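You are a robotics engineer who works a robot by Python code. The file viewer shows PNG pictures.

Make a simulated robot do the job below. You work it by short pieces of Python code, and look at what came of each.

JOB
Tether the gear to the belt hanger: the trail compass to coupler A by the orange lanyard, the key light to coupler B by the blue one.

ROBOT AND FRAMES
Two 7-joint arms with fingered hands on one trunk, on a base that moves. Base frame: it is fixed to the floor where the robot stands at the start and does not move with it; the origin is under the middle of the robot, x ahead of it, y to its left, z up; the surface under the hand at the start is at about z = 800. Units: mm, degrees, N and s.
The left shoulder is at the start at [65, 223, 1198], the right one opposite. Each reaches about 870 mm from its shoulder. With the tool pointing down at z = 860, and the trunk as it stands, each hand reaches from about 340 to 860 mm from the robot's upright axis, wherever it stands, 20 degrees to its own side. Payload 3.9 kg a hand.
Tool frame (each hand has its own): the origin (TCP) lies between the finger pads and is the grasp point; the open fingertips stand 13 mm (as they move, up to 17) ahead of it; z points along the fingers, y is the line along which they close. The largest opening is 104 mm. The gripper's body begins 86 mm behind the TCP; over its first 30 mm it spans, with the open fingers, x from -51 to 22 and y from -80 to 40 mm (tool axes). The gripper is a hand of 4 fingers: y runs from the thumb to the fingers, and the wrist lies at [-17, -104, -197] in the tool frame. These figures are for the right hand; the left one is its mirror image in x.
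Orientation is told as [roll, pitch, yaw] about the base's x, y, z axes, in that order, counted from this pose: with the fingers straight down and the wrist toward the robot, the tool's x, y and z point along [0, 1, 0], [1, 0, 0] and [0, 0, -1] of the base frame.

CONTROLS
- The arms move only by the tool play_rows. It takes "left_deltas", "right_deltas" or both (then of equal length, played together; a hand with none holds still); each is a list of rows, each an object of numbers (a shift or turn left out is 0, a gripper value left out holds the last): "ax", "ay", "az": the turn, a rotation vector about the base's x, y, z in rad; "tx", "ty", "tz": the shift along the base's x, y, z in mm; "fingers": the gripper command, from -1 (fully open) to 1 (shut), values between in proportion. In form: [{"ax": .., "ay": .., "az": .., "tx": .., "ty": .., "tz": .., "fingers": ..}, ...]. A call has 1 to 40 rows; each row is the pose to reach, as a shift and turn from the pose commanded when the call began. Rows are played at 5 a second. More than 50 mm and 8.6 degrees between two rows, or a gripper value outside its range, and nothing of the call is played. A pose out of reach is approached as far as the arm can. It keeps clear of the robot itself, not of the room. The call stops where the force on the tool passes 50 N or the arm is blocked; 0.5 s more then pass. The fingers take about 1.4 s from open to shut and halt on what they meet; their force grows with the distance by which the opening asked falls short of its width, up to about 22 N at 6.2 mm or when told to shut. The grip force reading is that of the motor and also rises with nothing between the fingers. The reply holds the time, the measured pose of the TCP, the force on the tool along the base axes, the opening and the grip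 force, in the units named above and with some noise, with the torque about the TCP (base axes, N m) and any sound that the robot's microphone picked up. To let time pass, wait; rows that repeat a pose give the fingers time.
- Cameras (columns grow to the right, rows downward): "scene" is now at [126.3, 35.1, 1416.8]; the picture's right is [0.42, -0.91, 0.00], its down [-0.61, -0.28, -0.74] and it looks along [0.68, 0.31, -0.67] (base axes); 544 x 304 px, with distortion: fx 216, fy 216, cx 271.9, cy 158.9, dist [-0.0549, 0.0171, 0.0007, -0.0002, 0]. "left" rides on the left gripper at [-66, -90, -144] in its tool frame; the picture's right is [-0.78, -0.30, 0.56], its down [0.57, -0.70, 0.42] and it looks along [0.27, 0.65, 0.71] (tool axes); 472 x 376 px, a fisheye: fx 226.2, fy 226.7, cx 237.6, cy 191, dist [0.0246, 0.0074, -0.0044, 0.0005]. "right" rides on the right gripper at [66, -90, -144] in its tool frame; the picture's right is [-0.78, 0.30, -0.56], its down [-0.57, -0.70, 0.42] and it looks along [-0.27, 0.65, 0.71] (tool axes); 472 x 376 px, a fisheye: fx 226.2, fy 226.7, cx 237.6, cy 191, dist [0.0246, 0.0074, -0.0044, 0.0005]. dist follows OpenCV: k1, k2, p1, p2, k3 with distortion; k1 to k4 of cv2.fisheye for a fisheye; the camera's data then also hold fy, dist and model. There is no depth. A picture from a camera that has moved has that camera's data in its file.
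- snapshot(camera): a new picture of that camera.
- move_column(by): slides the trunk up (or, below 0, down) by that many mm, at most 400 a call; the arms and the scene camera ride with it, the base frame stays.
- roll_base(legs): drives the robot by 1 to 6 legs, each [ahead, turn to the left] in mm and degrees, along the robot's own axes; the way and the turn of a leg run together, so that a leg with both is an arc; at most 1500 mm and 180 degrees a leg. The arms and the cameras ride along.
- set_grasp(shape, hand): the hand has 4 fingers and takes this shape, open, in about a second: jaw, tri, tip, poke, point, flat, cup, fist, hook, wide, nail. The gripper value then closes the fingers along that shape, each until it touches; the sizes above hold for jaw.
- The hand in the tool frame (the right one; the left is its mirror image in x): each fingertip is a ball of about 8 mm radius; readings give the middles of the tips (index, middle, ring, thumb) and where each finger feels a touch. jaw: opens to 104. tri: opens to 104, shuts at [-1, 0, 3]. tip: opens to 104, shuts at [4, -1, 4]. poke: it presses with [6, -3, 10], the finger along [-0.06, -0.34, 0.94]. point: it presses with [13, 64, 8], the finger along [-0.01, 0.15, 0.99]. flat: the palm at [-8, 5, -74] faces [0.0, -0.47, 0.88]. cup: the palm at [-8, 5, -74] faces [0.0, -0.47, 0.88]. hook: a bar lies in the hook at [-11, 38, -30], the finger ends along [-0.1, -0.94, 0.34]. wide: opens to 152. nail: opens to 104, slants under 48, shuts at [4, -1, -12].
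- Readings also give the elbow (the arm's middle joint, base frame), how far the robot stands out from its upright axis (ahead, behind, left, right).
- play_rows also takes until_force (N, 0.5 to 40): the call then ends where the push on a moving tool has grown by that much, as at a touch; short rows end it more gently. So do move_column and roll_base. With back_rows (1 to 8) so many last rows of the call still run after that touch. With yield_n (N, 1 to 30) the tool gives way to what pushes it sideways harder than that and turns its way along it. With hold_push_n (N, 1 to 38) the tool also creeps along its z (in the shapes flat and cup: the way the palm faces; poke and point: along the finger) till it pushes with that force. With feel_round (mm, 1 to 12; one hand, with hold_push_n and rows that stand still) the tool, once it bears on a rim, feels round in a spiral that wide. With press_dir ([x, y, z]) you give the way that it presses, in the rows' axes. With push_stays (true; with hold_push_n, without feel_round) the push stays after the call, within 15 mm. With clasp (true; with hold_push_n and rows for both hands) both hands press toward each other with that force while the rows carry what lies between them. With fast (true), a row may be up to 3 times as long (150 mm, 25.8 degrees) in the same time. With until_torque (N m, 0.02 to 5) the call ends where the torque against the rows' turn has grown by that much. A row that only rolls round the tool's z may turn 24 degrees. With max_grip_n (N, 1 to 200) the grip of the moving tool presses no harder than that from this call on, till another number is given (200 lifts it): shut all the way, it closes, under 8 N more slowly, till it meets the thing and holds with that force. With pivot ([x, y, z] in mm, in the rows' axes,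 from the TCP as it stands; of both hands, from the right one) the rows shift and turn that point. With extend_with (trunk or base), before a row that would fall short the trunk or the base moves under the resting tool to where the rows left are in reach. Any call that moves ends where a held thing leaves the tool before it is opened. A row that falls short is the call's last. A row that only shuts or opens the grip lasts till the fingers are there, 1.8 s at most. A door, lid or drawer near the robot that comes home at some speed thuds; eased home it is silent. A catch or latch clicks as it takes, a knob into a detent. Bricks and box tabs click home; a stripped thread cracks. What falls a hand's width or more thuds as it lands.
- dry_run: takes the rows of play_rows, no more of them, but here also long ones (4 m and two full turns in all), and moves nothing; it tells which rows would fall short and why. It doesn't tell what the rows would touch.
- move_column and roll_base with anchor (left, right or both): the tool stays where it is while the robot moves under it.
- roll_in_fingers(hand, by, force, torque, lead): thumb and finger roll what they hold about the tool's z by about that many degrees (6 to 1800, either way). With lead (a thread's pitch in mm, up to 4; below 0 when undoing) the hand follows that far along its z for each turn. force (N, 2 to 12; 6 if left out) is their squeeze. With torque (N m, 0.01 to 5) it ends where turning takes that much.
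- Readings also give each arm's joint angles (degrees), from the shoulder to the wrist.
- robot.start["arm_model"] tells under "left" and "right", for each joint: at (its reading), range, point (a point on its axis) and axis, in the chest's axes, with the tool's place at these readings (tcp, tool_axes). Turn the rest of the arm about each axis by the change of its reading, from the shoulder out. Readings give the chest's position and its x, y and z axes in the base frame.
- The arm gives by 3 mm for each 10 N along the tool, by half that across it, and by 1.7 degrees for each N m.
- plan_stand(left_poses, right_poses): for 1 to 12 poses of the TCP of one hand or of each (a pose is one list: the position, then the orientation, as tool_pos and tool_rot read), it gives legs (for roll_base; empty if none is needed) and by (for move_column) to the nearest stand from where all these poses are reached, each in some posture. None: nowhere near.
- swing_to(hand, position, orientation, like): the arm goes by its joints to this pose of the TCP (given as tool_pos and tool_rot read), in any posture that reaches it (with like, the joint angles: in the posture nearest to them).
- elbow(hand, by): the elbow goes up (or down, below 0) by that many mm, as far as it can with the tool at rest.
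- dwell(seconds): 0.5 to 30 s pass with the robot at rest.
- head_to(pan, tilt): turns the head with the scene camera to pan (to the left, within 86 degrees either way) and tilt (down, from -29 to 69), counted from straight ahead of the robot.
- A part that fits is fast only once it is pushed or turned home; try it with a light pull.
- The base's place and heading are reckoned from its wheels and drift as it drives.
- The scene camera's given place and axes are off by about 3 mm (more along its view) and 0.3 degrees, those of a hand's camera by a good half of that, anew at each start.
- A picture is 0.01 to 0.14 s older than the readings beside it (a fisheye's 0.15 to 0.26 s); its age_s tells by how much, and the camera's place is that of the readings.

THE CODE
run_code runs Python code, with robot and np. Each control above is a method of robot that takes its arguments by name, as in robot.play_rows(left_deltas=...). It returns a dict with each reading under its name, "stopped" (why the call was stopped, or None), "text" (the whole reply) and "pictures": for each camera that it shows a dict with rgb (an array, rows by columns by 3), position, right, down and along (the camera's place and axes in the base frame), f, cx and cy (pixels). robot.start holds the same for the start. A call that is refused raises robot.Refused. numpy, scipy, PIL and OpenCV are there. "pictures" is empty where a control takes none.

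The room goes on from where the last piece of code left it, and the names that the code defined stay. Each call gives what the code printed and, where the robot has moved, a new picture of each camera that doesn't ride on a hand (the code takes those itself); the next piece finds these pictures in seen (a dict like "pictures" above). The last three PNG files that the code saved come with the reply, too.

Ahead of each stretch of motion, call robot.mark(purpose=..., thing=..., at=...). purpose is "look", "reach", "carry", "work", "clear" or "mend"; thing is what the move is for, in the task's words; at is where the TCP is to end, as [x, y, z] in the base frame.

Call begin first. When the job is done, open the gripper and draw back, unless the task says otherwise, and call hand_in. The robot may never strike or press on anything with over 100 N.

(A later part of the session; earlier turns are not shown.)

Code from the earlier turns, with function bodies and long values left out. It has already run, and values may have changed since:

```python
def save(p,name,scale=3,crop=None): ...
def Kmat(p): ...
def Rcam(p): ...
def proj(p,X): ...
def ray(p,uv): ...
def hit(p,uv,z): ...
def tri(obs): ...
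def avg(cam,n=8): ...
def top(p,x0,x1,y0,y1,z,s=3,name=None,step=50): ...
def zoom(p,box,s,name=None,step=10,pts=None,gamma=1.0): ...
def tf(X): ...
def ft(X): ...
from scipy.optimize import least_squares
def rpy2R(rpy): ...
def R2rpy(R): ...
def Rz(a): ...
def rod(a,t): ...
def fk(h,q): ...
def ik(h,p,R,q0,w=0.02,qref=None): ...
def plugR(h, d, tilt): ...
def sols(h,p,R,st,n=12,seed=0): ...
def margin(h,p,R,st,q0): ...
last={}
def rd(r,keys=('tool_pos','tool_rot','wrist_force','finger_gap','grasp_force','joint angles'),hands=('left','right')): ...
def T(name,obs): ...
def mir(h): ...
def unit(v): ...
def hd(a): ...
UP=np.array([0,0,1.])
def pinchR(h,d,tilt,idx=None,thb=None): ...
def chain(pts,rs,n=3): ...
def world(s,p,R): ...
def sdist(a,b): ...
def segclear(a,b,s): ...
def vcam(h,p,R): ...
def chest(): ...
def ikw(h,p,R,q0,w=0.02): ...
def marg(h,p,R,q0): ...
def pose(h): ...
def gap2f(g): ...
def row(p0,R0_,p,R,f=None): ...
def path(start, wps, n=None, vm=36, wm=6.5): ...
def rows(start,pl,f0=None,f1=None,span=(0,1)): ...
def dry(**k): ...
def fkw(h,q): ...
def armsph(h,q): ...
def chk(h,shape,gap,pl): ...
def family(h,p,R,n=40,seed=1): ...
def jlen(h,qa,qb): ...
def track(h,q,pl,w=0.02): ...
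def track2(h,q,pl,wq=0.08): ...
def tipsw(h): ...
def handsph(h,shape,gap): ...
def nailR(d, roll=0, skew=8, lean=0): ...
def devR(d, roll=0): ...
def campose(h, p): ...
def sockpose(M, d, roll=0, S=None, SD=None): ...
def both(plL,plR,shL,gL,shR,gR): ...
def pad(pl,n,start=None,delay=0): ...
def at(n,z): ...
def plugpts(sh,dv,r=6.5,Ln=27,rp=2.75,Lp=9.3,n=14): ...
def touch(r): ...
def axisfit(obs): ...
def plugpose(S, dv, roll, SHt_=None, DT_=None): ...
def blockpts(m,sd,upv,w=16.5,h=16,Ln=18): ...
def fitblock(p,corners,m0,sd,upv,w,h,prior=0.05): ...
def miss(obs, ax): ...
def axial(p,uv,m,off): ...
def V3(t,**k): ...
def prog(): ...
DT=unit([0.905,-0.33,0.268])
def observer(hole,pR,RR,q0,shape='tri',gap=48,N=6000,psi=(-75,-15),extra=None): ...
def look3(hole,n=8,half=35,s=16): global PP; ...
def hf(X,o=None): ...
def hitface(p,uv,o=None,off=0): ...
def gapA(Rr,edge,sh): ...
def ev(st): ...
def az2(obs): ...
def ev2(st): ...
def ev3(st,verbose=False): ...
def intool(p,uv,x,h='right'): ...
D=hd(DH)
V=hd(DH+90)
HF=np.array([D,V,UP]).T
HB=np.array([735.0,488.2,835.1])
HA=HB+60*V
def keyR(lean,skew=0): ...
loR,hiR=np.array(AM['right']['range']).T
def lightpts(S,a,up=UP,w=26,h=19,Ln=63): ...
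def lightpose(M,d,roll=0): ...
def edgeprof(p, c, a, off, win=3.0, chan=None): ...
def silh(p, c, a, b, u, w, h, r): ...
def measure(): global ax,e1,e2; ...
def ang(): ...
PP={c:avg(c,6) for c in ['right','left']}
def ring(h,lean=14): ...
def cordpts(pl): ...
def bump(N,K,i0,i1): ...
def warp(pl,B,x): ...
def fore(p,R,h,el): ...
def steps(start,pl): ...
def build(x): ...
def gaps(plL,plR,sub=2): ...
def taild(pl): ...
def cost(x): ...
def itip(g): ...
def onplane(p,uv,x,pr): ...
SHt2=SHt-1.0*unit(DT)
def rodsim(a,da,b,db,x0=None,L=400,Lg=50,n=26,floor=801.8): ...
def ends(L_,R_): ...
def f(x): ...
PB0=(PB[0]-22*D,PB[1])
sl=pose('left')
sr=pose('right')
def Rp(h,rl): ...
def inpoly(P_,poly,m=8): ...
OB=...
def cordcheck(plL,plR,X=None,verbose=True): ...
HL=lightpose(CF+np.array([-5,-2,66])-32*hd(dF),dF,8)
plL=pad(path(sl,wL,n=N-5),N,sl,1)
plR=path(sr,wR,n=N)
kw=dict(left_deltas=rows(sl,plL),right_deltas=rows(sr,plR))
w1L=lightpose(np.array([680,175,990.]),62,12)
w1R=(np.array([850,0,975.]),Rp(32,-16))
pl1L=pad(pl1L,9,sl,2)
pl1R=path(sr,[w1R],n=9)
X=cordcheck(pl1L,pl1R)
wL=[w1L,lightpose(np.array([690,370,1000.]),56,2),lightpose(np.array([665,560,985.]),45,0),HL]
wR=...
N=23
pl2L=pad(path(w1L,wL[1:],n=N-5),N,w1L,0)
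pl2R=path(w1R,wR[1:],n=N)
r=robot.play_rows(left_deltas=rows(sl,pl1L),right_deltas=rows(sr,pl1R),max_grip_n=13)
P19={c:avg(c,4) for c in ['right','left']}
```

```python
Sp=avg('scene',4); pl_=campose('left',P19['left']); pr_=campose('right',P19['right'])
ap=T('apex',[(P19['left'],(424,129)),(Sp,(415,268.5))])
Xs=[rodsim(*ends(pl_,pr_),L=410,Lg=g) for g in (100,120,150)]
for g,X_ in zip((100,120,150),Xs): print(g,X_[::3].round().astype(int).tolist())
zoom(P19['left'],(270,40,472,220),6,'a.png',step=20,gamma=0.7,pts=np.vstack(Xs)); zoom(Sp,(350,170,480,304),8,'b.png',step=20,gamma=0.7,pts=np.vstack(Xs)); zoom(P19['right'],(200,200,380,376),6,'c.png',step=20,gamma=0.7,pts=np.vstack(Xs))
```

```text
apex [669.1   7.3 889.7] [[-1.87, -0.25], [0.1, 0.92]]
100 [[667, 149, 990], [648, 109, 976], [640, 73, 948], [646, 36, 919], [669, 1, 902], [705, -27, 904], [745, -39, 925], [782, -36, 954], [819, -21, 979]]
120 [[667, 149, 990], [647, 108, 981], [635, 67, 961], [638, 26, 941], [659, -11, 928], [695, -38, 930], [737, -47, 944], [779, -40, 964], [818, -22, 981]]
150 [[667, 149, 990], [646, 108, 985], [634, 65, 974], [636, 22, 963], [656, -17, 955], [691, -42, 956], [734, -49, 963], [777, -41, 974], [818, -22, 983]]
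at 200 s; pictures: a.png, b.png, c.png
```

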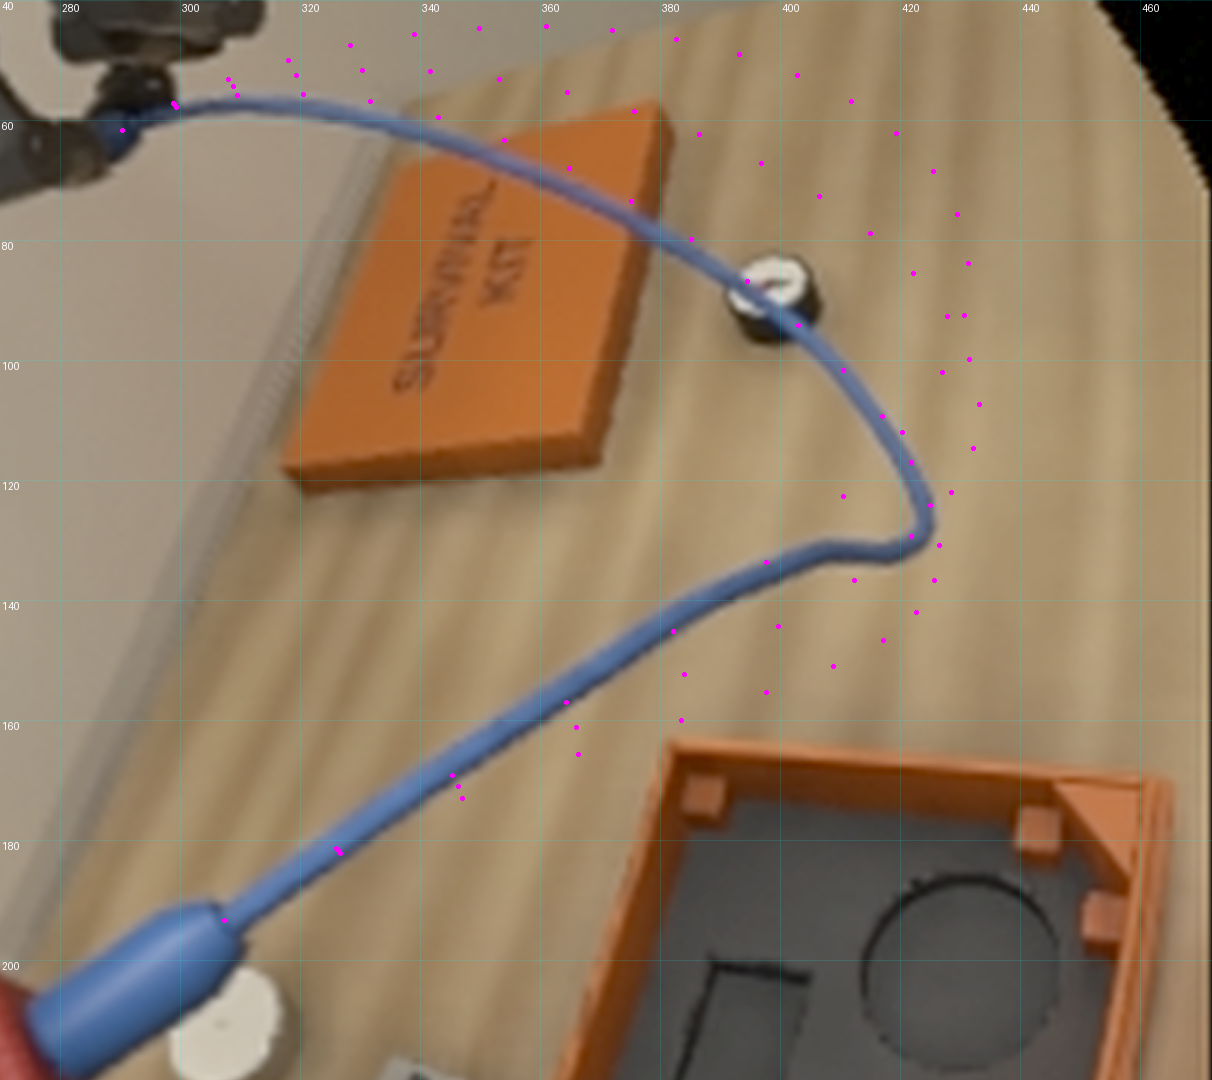

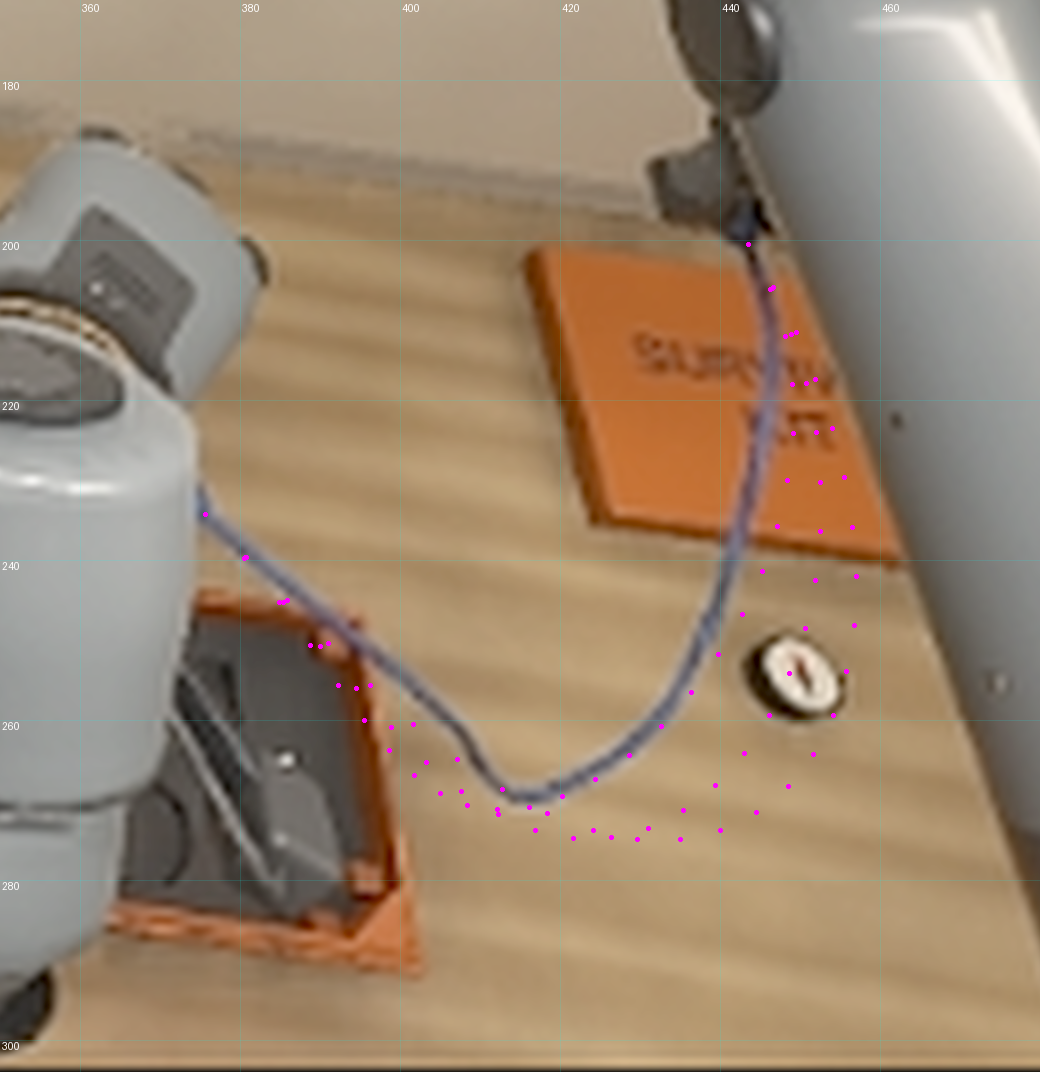

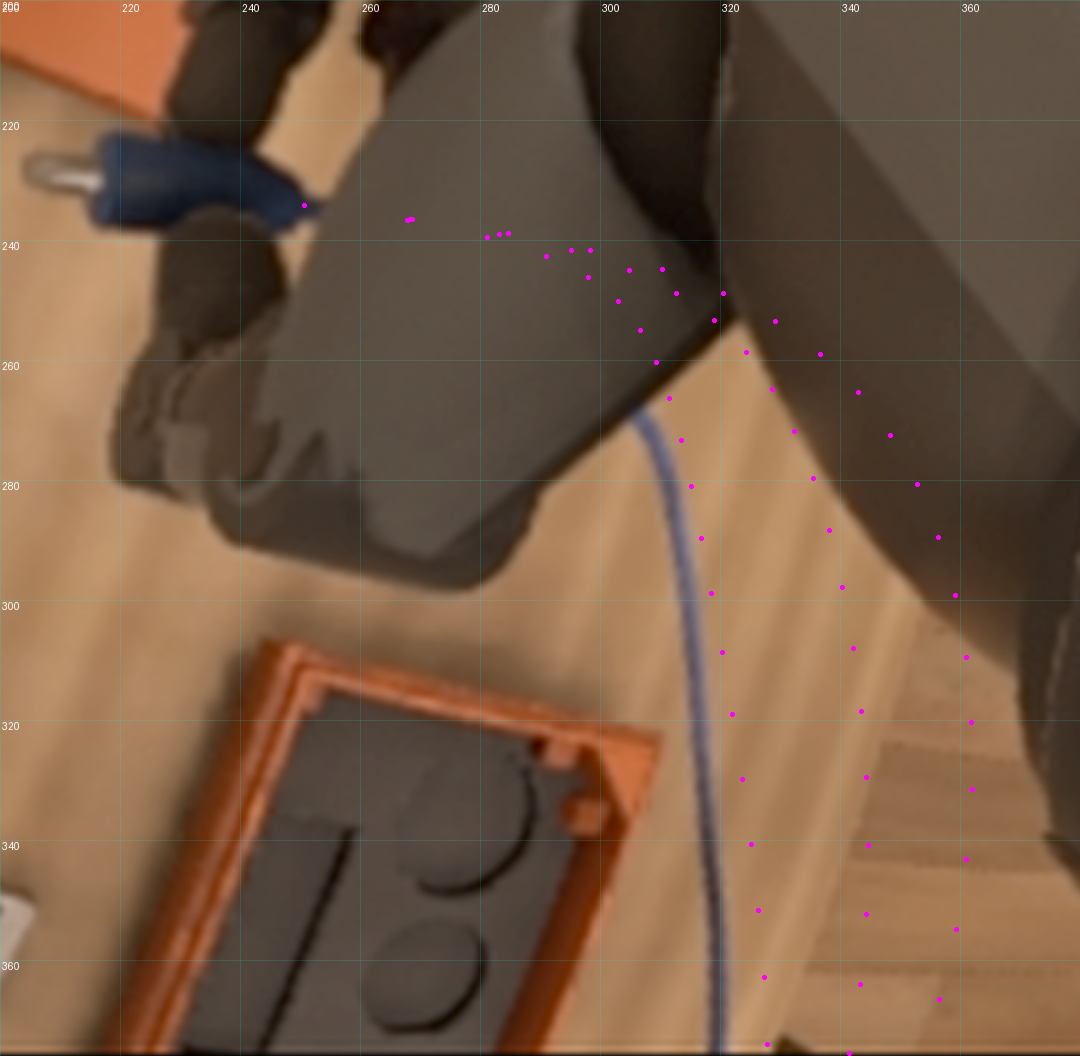

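```python
def cordcheck(plL,plR,X=None,verbose=True):
    for i,(a,b) in enumerate(zip(plL,plR)):
        e=ends(a,b)
        if X is not None: s=np.linspace(0,1,len(X))[:,None]; X=X+(1-s)*(e[0]-X[0])+s*(e[2]-X[-1])
        X=rodsim(*e,x0=X,L=402,Lg=93); cl={}
        for nm,poly,h in OB:
            k=inpoly(X,poly)
            if k.any(): cl[nm]=int(X[k,2].min()-h)
        if verbose: print(i,'span',int(np.linalg.norm(e[0]-e[2])),'low',X[X[:,2].argmin()].round().astype(int).tolist(),cl)
    return X
sl=pose('left'); sr=pose('right')
wL=[lightpose(np.array([690,370,990.]),56,2),lightpose(np.array([665,565,975.]),45,0),HL]
wR=[(np.array([815,150,970.]),Rp(34,-24)),(np.array([752,340,950.]),Rp(30,-33)),(PB0[0]+np.array([0,-10,50]),Rp(20,-36)),PB0]
N=22; plL=pad(path(sl,wL,n=N-2),N,sl,0); plR=path(sr,wR,n=N)
both(plL,plR,'tri',20,'nail',6); chk('left','tri',20,plL); chk('right','nail',6,plR); X2=cordcheck(plL,plR,Xs[0]); print(X2[::2].round().astype(int).tolist())
kn=np.array([[15,48,-27.],[-11,30,-22],[-37,20,-31]]); print([[(p+R@k).round().astype(int).tolist() for k in kn[[0,2]]] for p,R in plR[-6:]])
kw=dict(left_deltas=rows(sl,plL),right_deltas=rows(sr,plR)); dry(**kw)
```

```text
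hand gap [138, 150, 150, 151, 151, 151, 151, 151, 153, 157, 162, 167, 171, 171, 164, 157, 150, 143, 138, 136, 135, 132]
[  21.4   73.7  -52.6  111.5   76.6  -22.3  -31.8    0.   247.9  755.  1216.5] 
 [  13.2   -5.8  -42.5   85.1    4.9  -96.2  167.9    0.   494.3  144.9 1026.6]
left lowest [980, 980, 981, 982, 982, 983, 983, 983, 982, 981, 979, 977, 974, 970, 965, 951, 928, 899, 878, 867, 867, 867] 
  wall gap [168, 160, 147, 135, 124, 114, 104, 95, 87, 80, 74, 68, 64, 60, 56, 54, 52, 51, 50, 50, 50, 50]
right lowest [975, 975, 974, 972, 971, 969, 967, 965, 963, 960, 956, 953, 948, 943, 934, 923, 909, 892, 874, 851, 831, 820] 
  wall gap [60, 57, 54, 51, 48, 46, 44, 43, 41, 41, 41, 41, 41, 43, 47, 51, 56, 59, 60, 59, 59, 59]
0 span 234 low [685, 6, 896] {'case': 55}
1 span 230 low [682, 25, 895] {'case': 52}
2 span 225 low [678, 54, 893] {'case': 51}
3 span 220 low [674, 83, 892] {'case': 50}
4 span 216 low [669, 112, 891] {'case': 48}
5 span 213 low [664, 142, 889] {'case': 47, 'tray': 175}
6 span 210 low [658, 171, 888] {'case': 45, 'ferro': 129, 'disc': 164, 'tray': 172}
7 span 207 low [651, 201, 886] {'case': 44, 'ferro': 127, 'disc': 162, 'tray': 167}
8 span 206 low [652, 221, 885] {'case': 50, 'ferro': 125, 'tray': 158}
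9 span 206 low [643, 252, 884] {'ferro': 133}
10 span 208 low [635, 284, 882] {'tin': 153}
11 span 210 low [626, 315, 879] {'tray': 106, 'tin': 131}
12 span 211 low [617, 345, 876] {'tray': 102, 'tin': 139}
13 span 210 low [608, 373, 872] {'tray': 87}
14 span 201 low [596, 400, 863] {'tray': 88}
15 span 189 low [585, 425, 847] {'tray': 107}
16 span 177 low [571, 459, 826] {}
17 span 168 low [565, 475, 802] {'tin': 42}
18 span 162 low [545, 481, 801] {'tin': 42}
19 span 159 low [531, 487, 801] {'tin': 24}
20 span 158 low [530, 478, 801] {'tin': 9}
21 span 160 low [535, 467, 801] {'tin': 1}
[[633, 619, 876], [609, 601, 871], [584, 587, 859], [560, 573, 845], [539, 556, 830], [524, 534, 817], [519, 507, 806], [527, 479, 802], [547, 458, 802], [574, 447, 806], [603, 446, 814], [632, 453, 823], [659, 463, 831], [688, 474, 835]]
[[[724, 379, 906], [672, 400, 926]], [[713, 400, 889], [662, 422, 909]], [[707, 414, 871], [657, 438, 891]], [[705, 422, 847], [656, 447, 868]], [[704, 425, 827], [655, 451, 848]], [[703, 426, 817], [655, 452, 837]]]
every row is in reach
left fingertips at the last pose, as now bent (base frame): [[686.0, 648.0, 878.0], [698.0, 662.0, 882.0], [676.0, 687.0, 948.0], [662.0, 680.0, 876.0]]
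right fingertips at the last pose, as now bent (base frame): [[701.0, 467.0, 829.0], [680.0, 450.0, 871.0], [660.0, 451.0, 878.0], [696.0, 485.0, 845.0]]
at 200 s; pictures: scene
```

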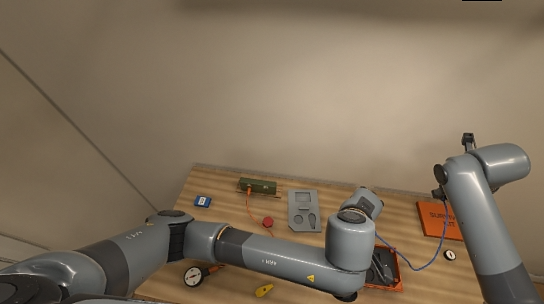

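```python
r=robot.play_rows(**kw); rd(r); touch(r)
SHt=SHt2.copy()
def look3(hole,n=10,half=35,s=16):
    global PP
    PP={c:avg(c,n) for c in ['right','left']}
    p_,R_=campose('right',PP['right']); pts=np.r_[plugpts(p_+R_@SHt,R_@DT),[hole]]
    for c,f in (('right','a.png'),('left','b.png')):
        u,v=proj(PP[c],(hole+p_+R_@SHt)/2)[0].round(); zoom(PP[c],(u-half,v-half*0.8,u+half,v+half*0.8),s,f,step=5,gamma=0.6,pts=pts)
    zoom(PP['right'],(0,0,472,376),3,'c.png',step=20,gamma=0.7)
look3(HB)
```

```text
stopped: None t 205.2
  left {'tool_pos': [676.4, 665.0, 880.0], 'tool_rot': [11.3, -7.6, -38.8], 'wrist_force': [1.3, 0.1, -0.3], 'finger_gap': 19.9, 'grasp_force': 13.1, 'joint angles': [24.8, 75.9, -58.2, 112.3, 72.8, -18.8, -26.5]}
  right {'tool_pos': [694.6, 482.4, 824.6], 'tool_rot': [0.2, 39.1, -98.3], 'wrist_force': [0.0, 0.1, -0.7], 'finger_gap': 5.8, 'grasp_force': 5.7, 'joint angles': [15.8, -1.0, -46.6, 87.2, 10.9, -95.6, 172.7]}
  > left joints allow a turn about the tool's z of: [0.0, 0.0]
  > right joints allow a turn about the tool's z of: [0.0, -180.0]
['left_touch: [[-8.0, 12.3, 3.1], [10.7, 12.5, 4.5], -, [2.2, -16.0, 3.3]]', 'right_touch: [[6.4, 4.4, -11.2], -, -, [2.1, -7.8, -12.2]]']
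at 205 s; pictures: scene, a.png, b.png, c.png
```

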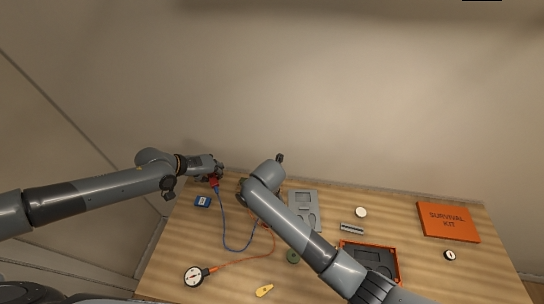

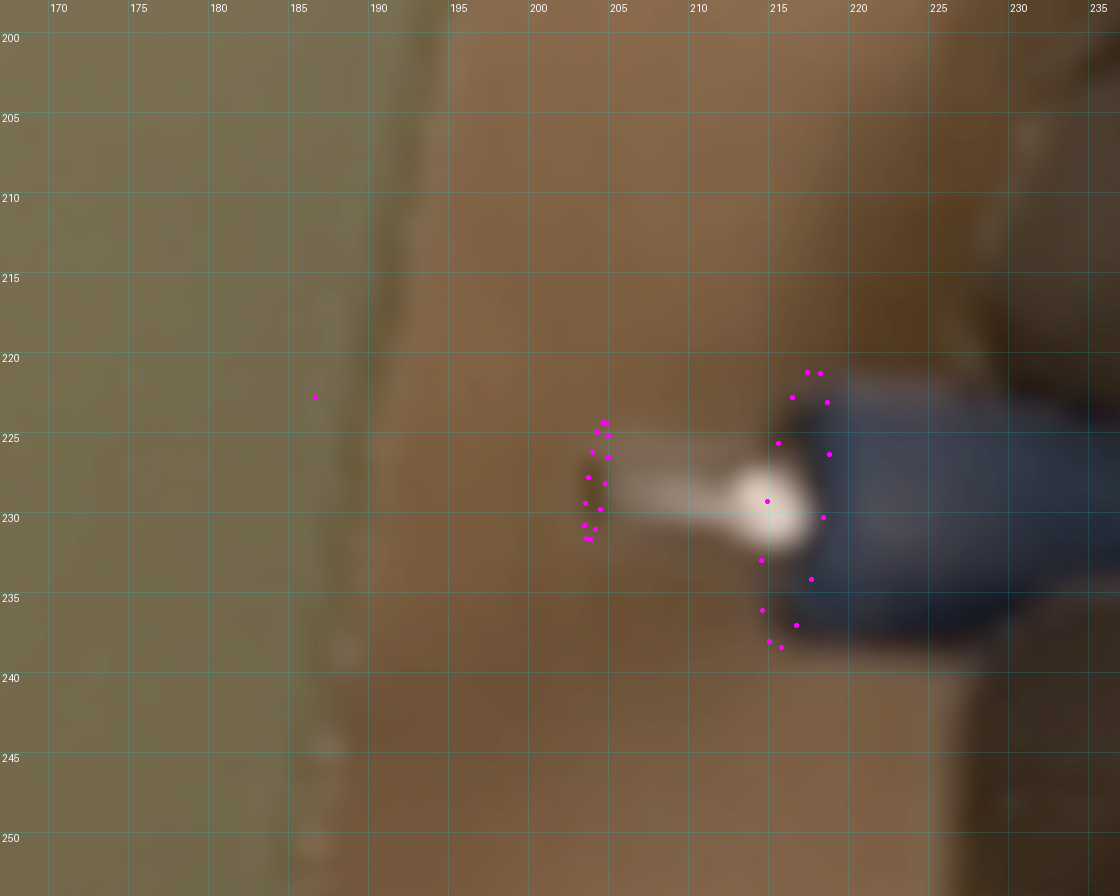

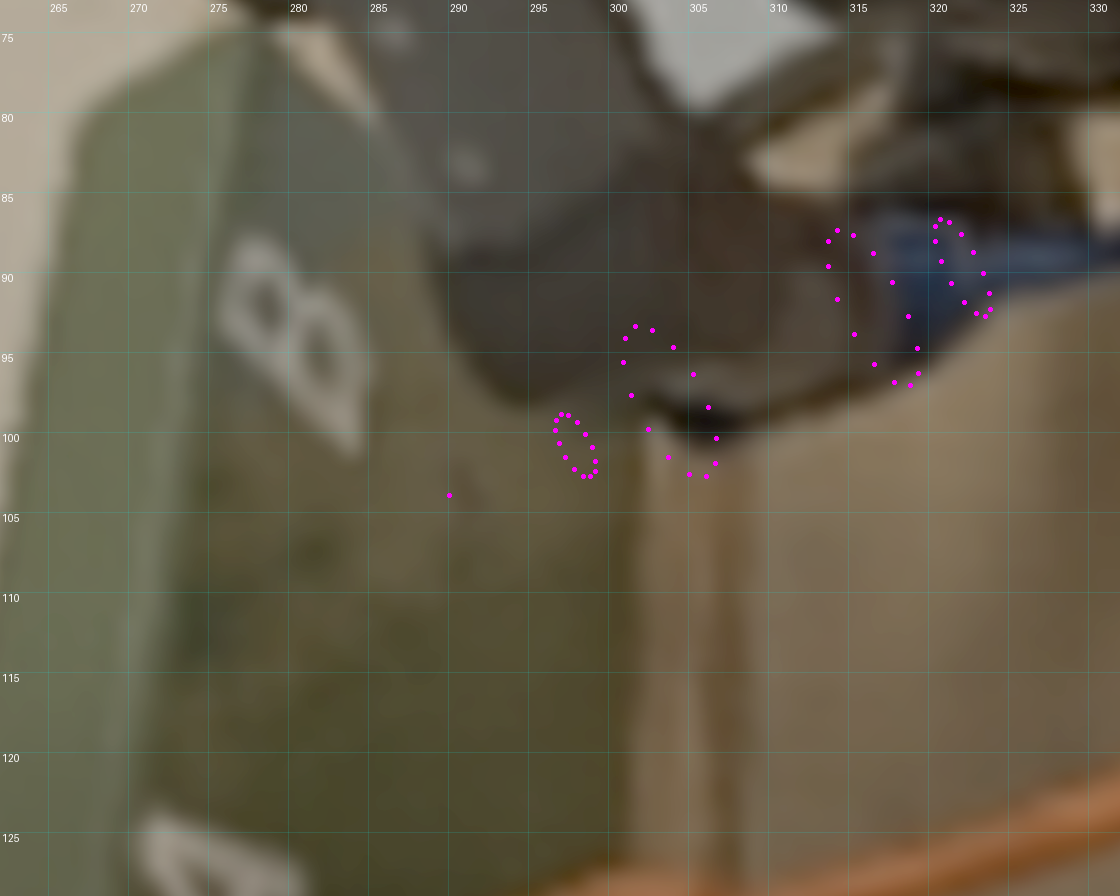

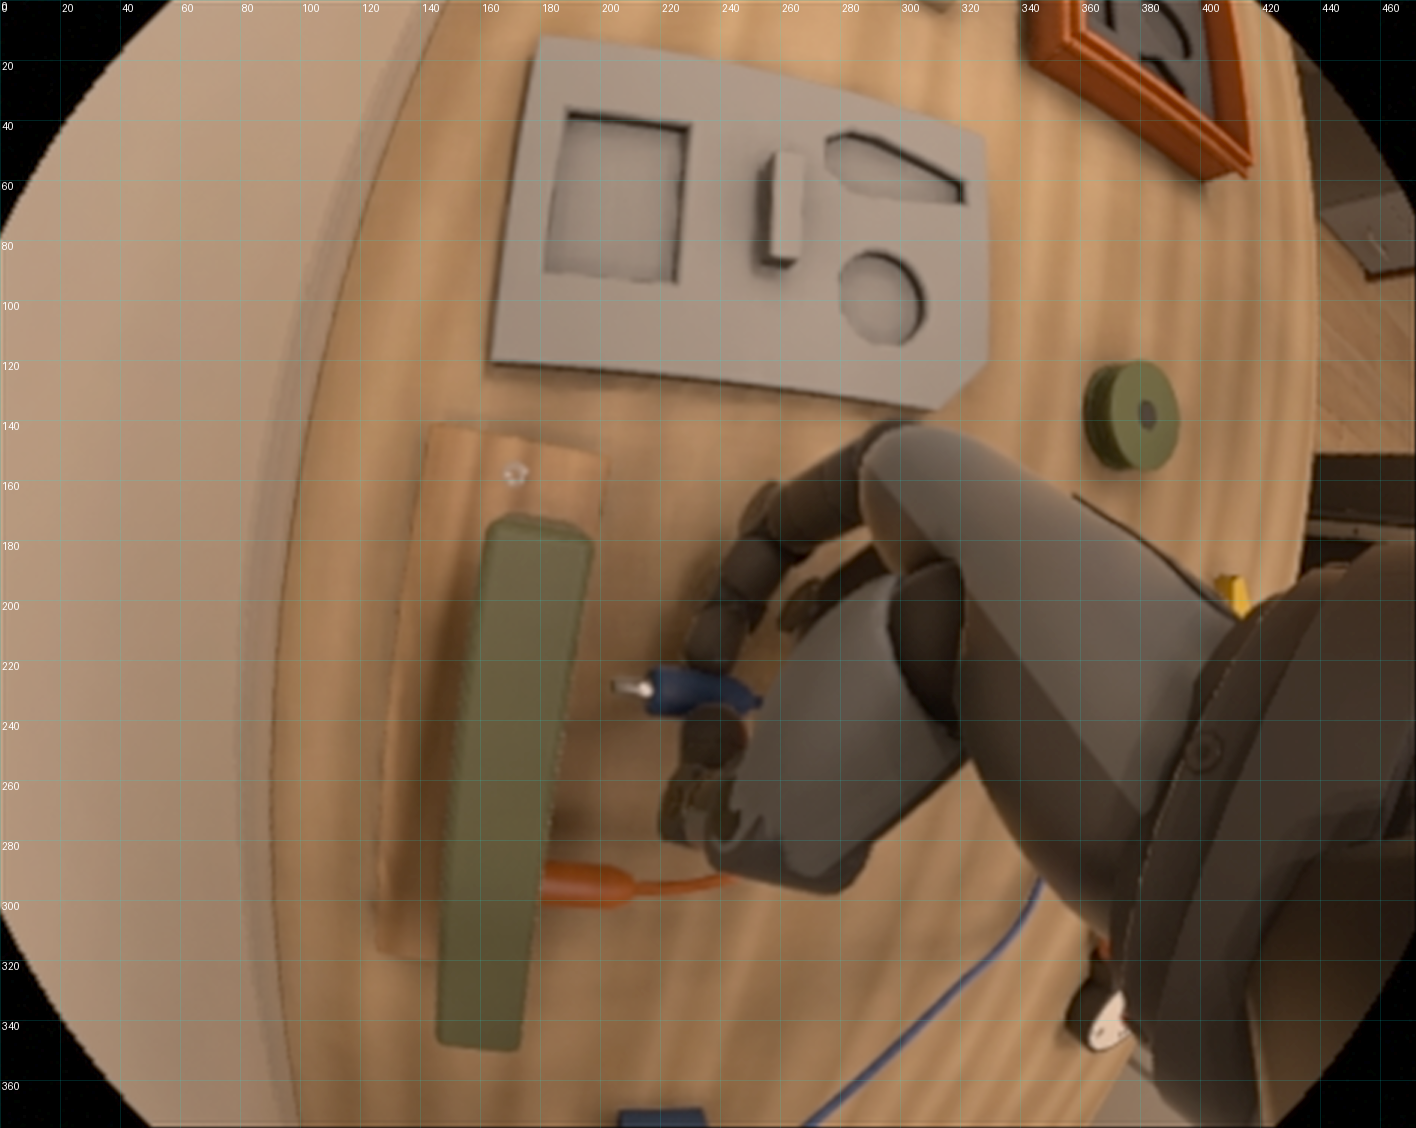

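```python
PP={c:avg(c,16) for c in ['right','left']}; Rq=PP['right']; Lq=PP['left']; p_,R_=campose('right',Rq); print(p_,pose('right')[0], hf(Rq['position'],HB))
o=HB
print('model shoulder',hf(p_+R_@SHt,o).round(2),'dir',np.degrees((R_@unit(DT))@HF).round(1))
for k in (6,9,12,15):
    c=HA-k*D; o1,u1,n=edgeprof(Rq,c,D,-6.3,3.5); o2,u2,_=edgeprof(Rq,c,D,6.3,3.5); print('A',k,round(o1,2),round(o2,2),'mid',round((o1+o2)/2,2),'n',(n@HF).round(2).tolist())
sh=p_+R_@SHt; dv=R_@unit(DT)
for k in (3,5,7,9):
    o1,_,n=edgeprof(Rq,sh-k*dv,dv,-6.3); o2,_,_=edgeprof(Rq,sh-k*dv,dv,6.3); print('plug',-k,round(o1,2),round(o2,2),'mid',round((o1+o2)/2,2),'n',(n@HF).round(2).tolist())
def stretch(p,box,s,name,pts=None,step=5):
    q=dict(p); u0,v0,u1,v1=box; a=p['rgb'].astype(float); sub=a[int(v0):int(v1),int(u0):int(u1)]; lo,hi=np.percentile(sub,1),np.percentile(sub,85)
    q['rgb']=np.clip((a-lo)/(hi-lo)*235,0,255).astype(np.uint8); return zoom(q,box,s,name,step=step,pts=pts)
stretch(Lq,(280,85,320,115),28,'a.png')
zoom(Rq,(150,160,210,200),18,'b.png',step=5,gamma=0.7); zoom(Rq,(135,275,225,360),12,'c.png',step=5,gamma=0.7)
```

```text
[695.3 483.6 825.7] [694.6 482.4 824.6] [ 10.1 -39.9 159.5]
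model shoulder [-22.5   2.    0.3] dir [57.3 -0.6  0.3]
A 6 -5.4 7.05 mid 0.83 n [-0.0, -0.85, -0.53]
A 9 -5.3 7.15 mid 0.93 n [0.0, -0.85, -0.53]
A 12 -5.25 7.0 mid 0.88 n [-0.0, -0.85, -0.53]
A 15 -5.05 7.2 mid 1.08 n [-0.0, -0.85, -0.53]
plug -3 -6.3 6.65 mid 0.18 n [-0.01, -0.97, -0.25]
plug -5 -6.2 6.85 mid 0.33 n [-0.01, -0.97, -0.25]
plug -7 -6.0 6.1 mid 0.05 n [-0.01, -0.97, -0.25]
plug -9 -5.7 6.55 mid 0.43 n [-0.01, -0.97, -0.25]
at 205 s; pictures: a.png, b.png, c.png
```

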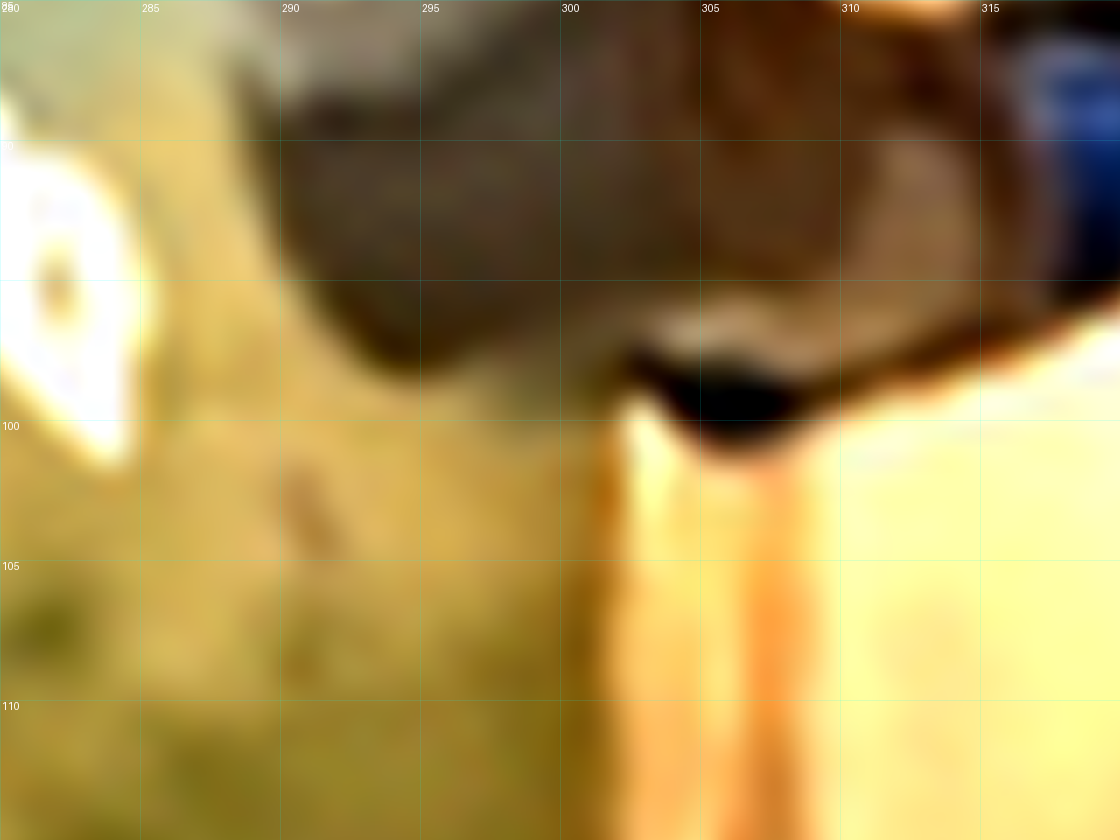

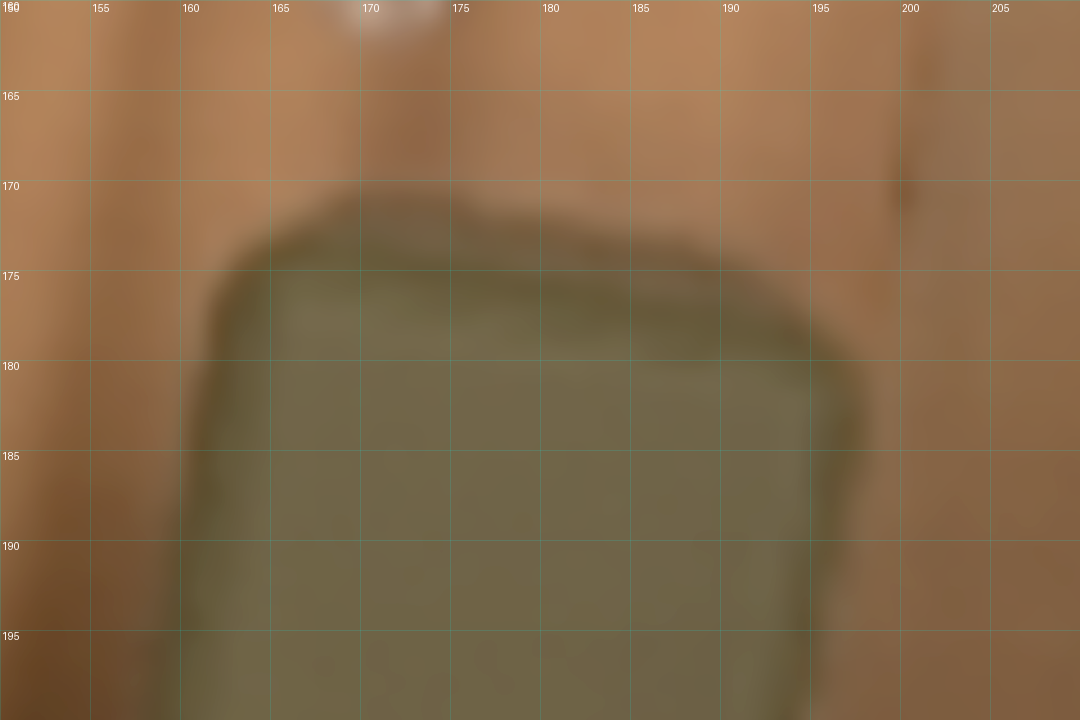

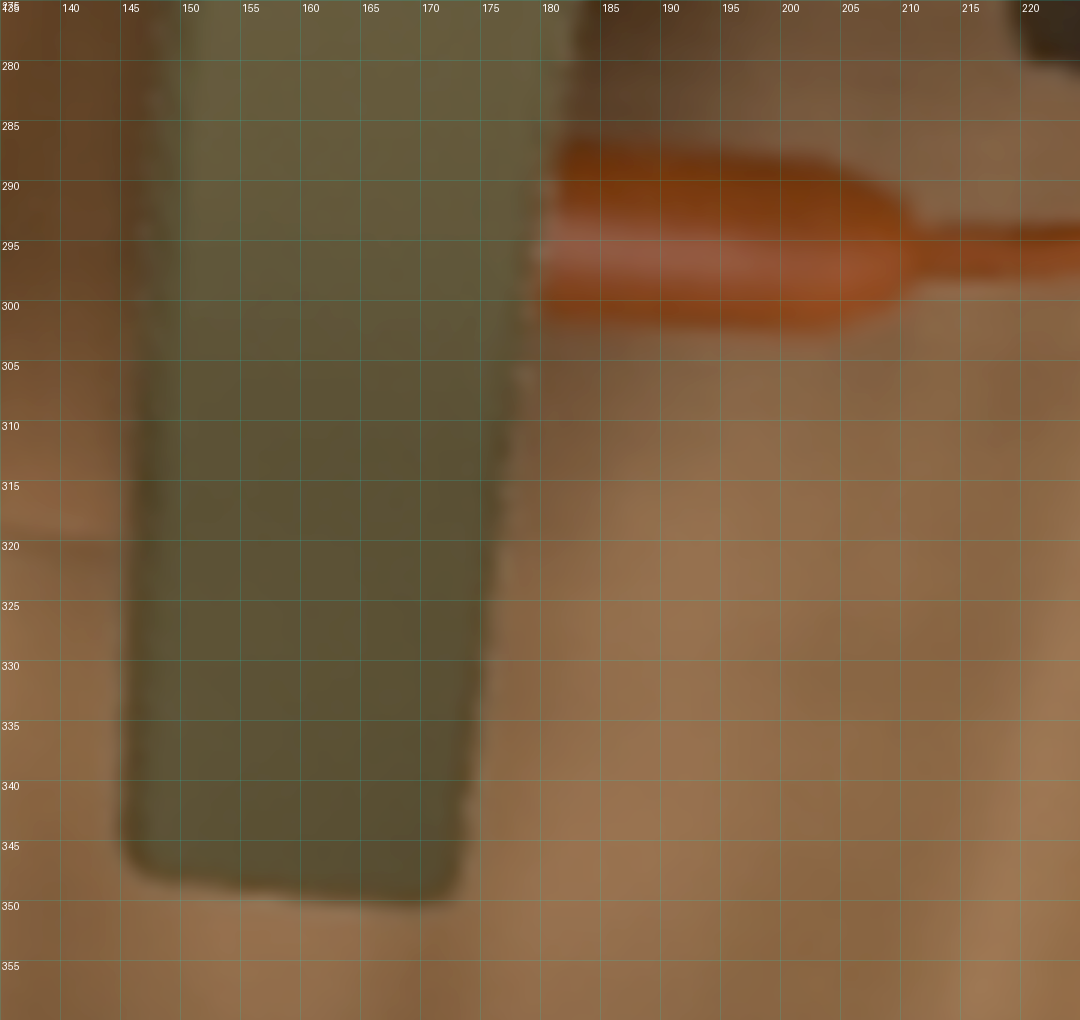

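```python
Lq=avg('left',32); PP['left']=Lq
for k in (3,6,9,12,15):
    c=HA-k*D; o1,u1,n=edgeprof(Lq,c,D,-6.3,3.5); o2,u2,_=edgeprof(Lq,c,D,6.3,3.5); print('A',k,round(o1,2),round(o2,2),'mid',round((o1+o2)/2,2),'n',(n@HF).round(2).tolist())
for k in (1,2,4,6,8,10,12,14,16,18):
    o1,u1,n=edgeprof(Lq,sh-k*dv,dv,-6.3*np.sign(np.cross(unit(sh-Lq['position']),dv)[2]),4); print('plug lower edge',-k,round(o1,2),u1.round(1),'n',(n@HF).round(2).tolist())
g=Lq['rgb'].astype(float).sum(2); ys,xs=np.mgrid[99:109,287:296]; sub=g[99:109,287:296]
s=least_squares(lambda x:(x[0]+x[1]*(xs-291)+x[2]*(ys-103)-x[3]*np.exp(-0.5*((((xs-x[4])*0.92-(ys-x[5])*0.39)/x[6])**2+(((xs-x[4])*0.39+(ys-x[5])*0.92)/x[7])**2))-sub).ravel(),[sub.mean(),0,0,15,291,103.3,0.8,1.5]); print(s.x.round(2)); print('hole in the face plane',hf(hitface(Lq,s.x[4:6],HB),HB).round(2))
n=unit(np.cross(unit(HB-Lq['position']),D)); v=ray(Lq,s.x[4:6]); print('hole along n',((Lq['position']+v*np.linalg.norm(HB-Lq['position']))-HB)@n,(n@HF).round(2).tolist())
a=Lq['rgb'].astype(float); ch=a[...,2]/a.sum(2); q=dict(Lq); q['rgb']=np.repeat(np.clip((ch-0.22)/0.12*255,0,255)[...,None],3,2).astype(np.uint8)
zoom(q,(282,80,330,112),22,'a.png',step=5,pts=np.r_[plugpts(sh,dv),[HB]])
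zoom(Lq,(262,70,342,160),12,'b.png',step=5,gamma=0.55,pts=np.r_[plugpts(sh,dv),[HB],plugpts(HA,D)])
for uv,z in (((180,172.0),805),((180,175.7),863),((160,349.3),865),((186,240),865),((194.5,197),865),((176.5,320),865)): print(uv,z,hf(hit(Rq,uv,z),HB).round(1))
```

```text
A 3 -5.85 7.0 mid 0.58 n [0.0, -0.7, 0.71]
A 6 -5.75 6.95 mid 0.6 n [0.0, -0.7, 0.71]
A 9 -6.2 7.05 mid 0.43 n [0.0, -0.7, 0.71]
A 12 -6.05 6.9 mid 0.43 n [0.0, -0.7, 0.71]
A 15 -6.1 7.0 mid 0.45 n [-0.0, -0.7, 0.71]
plug lower edge -1 -4.85 [306.3 101.3] n [-0.01, -0.59, 0.81]
plug lower edge -2 -4.95 [307. 101.] n [-0.01, -0.59, 0.81]
plug lower edge -4 -5.0 [308.3 100.5] n [-0.01, -0.59, 0.81]
plug lower edge -6 -5.15 [309.7 100. ] n [-0.01, -0.59, 0.81]
plug lower edge -8 -5.4 [311.1  99.6] n [-0.01, -0.59, 0.81]
plug lower edge -10 -5.65 [312.5  99.2] n [-0.01, -0.59, 0.81]
plug lower edge -12 -5.95 [314.   98.8] n [-0.01, -0.59, 0.81]
plug lower edge -14 -6.15 [315.4  98.3] n [-0.01, -0.59, 0.81]
plug lower edge -16 -6.25 [316.8  97.8] n [-0.01, -0.59, 0.81]
plug lower edge -18 -6.25 [318.2  97.2] n [-0.01, -0.59, 0.81]
[130.1  -1.1   0.8  49.8 292.3 111.   -2.6  -3.9]
hole in the face plane [ 0.   8.6 -5.5]
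hole along n -9.532238149889682 [-0.0, -0.59, 0.81]
code136:9: RuntimeWarning: invalid value encountered in divide
  a=Lq['rgb'].astype(float); ch=a[...,2]/a.sum(2); q=dict(Lq); q['rgb']=np.repeat(np.clip((ch-0.22)/0.12*255,0,255)[...,None],3,2).astype(np.uint8)
code136:9: RuntimeWarning: invalid value encountered in cast
  a=Lq['rgb'].astype(float); ch=a[...,2]/a.sum(2); q=dict(Lq); q['rgb']=np.repeat(np.clip((ch-0.22)/0.12*255,0,255)[...,None],3,2).astype(np.uint8)
(180, 172.0) 805 [ 10.6 -34.1 -30.1]
(180, 175.7) 863 [ 10.1 -33.7  27.9]
(160, 349.3) 865 [10.6 92.7 29.9]
(186, 240) 865 [ 0.8  3.  29.9]
(194.5, 197) 865 [ -0.2 -23.2  29.9]
(176.5, 320) 865 [ 0.5 62.3 29.9]
at 205 s; pictures: a.png, b.png
```

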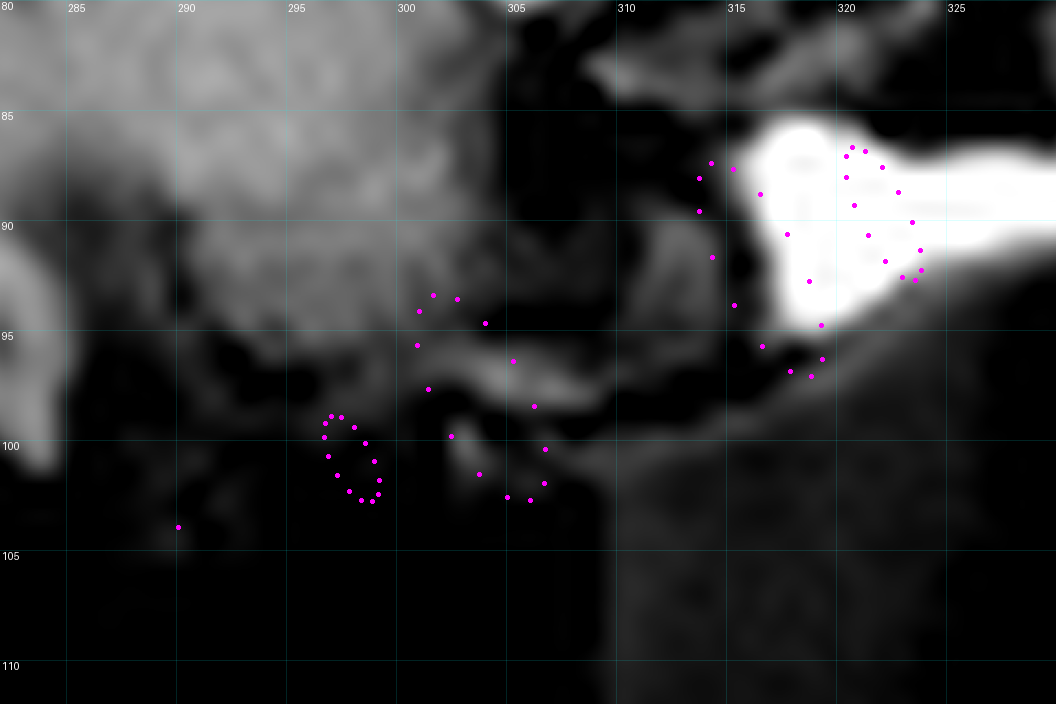

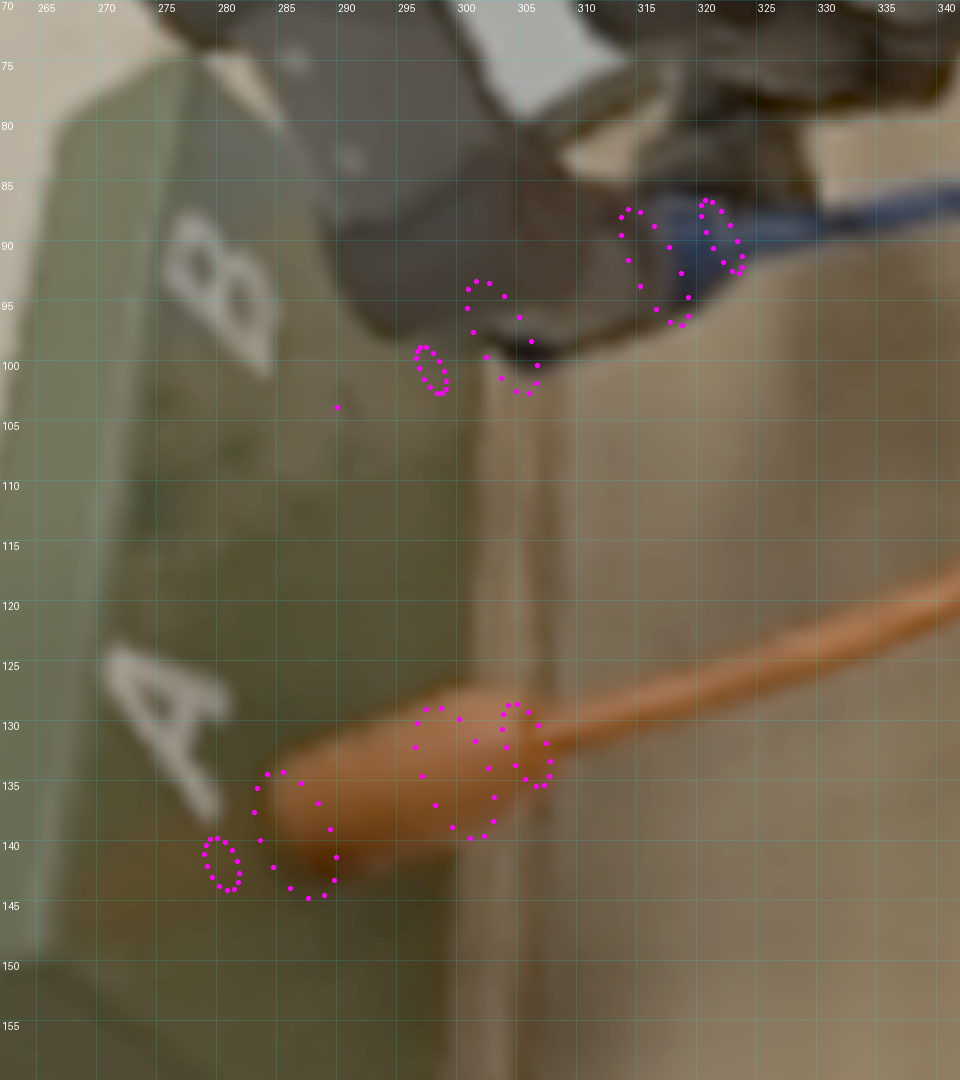

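```python
sr=pose('right'); tipT=SHt+8*unit(DT); tip=sr[0]+sr[1]@tipT
for pit,rl in ((5,0),(5,-3),(4,-5)):
    dR=rod(V,np.radians(pit))@rod(-D,np.radians(rl)); print(pit,rl,(dR@D)@HF)
    tgt=(tip+9*D-2.3*V-2.7*UP+dR@(sr[0]-tip),dR@sr[1]); pl=path(sr,[tgt],n=4)+[(tgt[0]+k*D,tgt[1]) for k in (8,16,24)]
    q,e,m=marg('right',*pl[-2],last['right_joint angles']); print(q.round(),round(m,1)); chk('right','nail',6,pl)
    print([(pl[-2][0]+pl[-2][1]@k).round().tolist() for k in kn]); dry(right_deltas=rows(sr,pl))
```

```text
5 0 [ 1.  -0.  -0.1]
Traceback (most recent call last):
  File "code137", line 5, in <module>
    q,e,m=marg('right',*pl[-2],last['right_joint angles']); print(q.round(),round(m,1)); chk('right','nail',6,pl)
          ~~~~^^^^^^^^^^^^^^^^^^^^^^^^^^^^^^^^^^^^^^^^^^^^
  File "code10", line 39, in marg
    c,A=chest(); return margin(h,p,R,(c[0],c[1],np.degrees(np.arctan2(A[1,0],A[0,0])),c[2]),np.array(q0,float))
                        ~~~~~~^^^^^^^^^^^^^^^^^^^^^^^^^^^^^^^^^^^^^^^^^^^^^^^^^^^^^^^^^^^^^^^^^^^^^^^^^^^^^^^^^
  File "code6", line 7, in margin
    s=least_squares(f,q0,bounds=(lo,hi),max_nfev=80)
ValueError: Initial guess is outside of provided bounds
at 205 s; pictures: none, as the robot has not moved
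```

```python
q0=np.clip(last['right_joint angles'],loR+1,hiR-1)
for pit,rl in ((5,0),(5,-3),(4,-5)):
    dR=rod(V,np.radians(pit))@rod(-D,np.radians(rl)); print(pit,rl,np.degrees((dR@D)@HF).round(1))
    tgt=(tip+9*D-2.3*V-2.7*UP+dR@(sr[0]-tip),dR@sr[1]); pl=path(sr,[tgt],n=4)+[(tgt[0]+k*D,tgt[1]) for k in (8,16,24)]
    q,e,m=marg('right',*pl[-2],q0); print(q.round(),round(m,1),R2rpy(tgt[1])); chk('right','nail',6,pl)
    print([(pl[-2][0]+pl[-2][1]@k).round().tolist() for k in kn]); dry(right_deltas=rows(sr,pl))
print(last['right_elbow'])
```

```text
5 0 [57.1 -0.  -5. ]
[ 18. -10. -35.  77.   7. -98. 163.] 8.9 [  -5.4   36.8 -101.8]
right lowest [819, 819, 819, 819, 819, 819, 819] 
  wall gap [58, 50, 42, 38, 30, 22, 14]
[[725.0, 431.0, 816.0], [702.0, 452.0, 824.0], [678.0, 459.0, 840.0]]
every row is in reach
right fingertips at the last pose, as now bent (base frame): [[733.0, 475.0, 830.0], [715.0, 458.0, 873.0], [696.0, 459.0, 882.0], [729.0, 493.0, 844.0]]
5 -3 [57.1 -0.  -5. ]
[ 17.  -9. -34.  79.   9. -97. 162.] 9.7 [  -7.3   39.4 -103.2]
right lowest [819, 818, 818, 818, 818, 818, 818] 
  wall gap [58, 50, 42, 38, 30, 22, 14]
[[724.0, 432.0, 813.0], [702.0, 453.0, 823.0], [678.0, 458.0, 839.0]]
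every row is in reach
right fingertips at the last pose, as now bent (base frame): [[733.0, 475.0, 829.0], [715.0, 457.0, 872.0], [697.0, 457.0, 881.0], [729.0, 492.0, 845.0]]
4 -5 [57.2 -0.  -4. ]
[ 15.  -9. -34.  81.   9. -95. 161.] 10.5 [  -7.5   41.6 -103.5]
right lowest [819, 817, 816, 815, 815, 815, 815] 
  wall gap [58, 51, 44, 41, 33, 25, 17]
[[724.0, 433.0, 811.0], [702.0, 453.0, 822.0], [678.0, 458.0, 837.0]]
every row is in reach
right fingertips at the last pose, as now bent (base frame): [[733.0, 475.0, 829.0], [715.0, 455.0, 871.0], [697.0, 455.0, 880.0], [729.0, 492.0, 845.0]]
[514.7, 133.7, 1029.2]
at 205 s; pictures: scene
```

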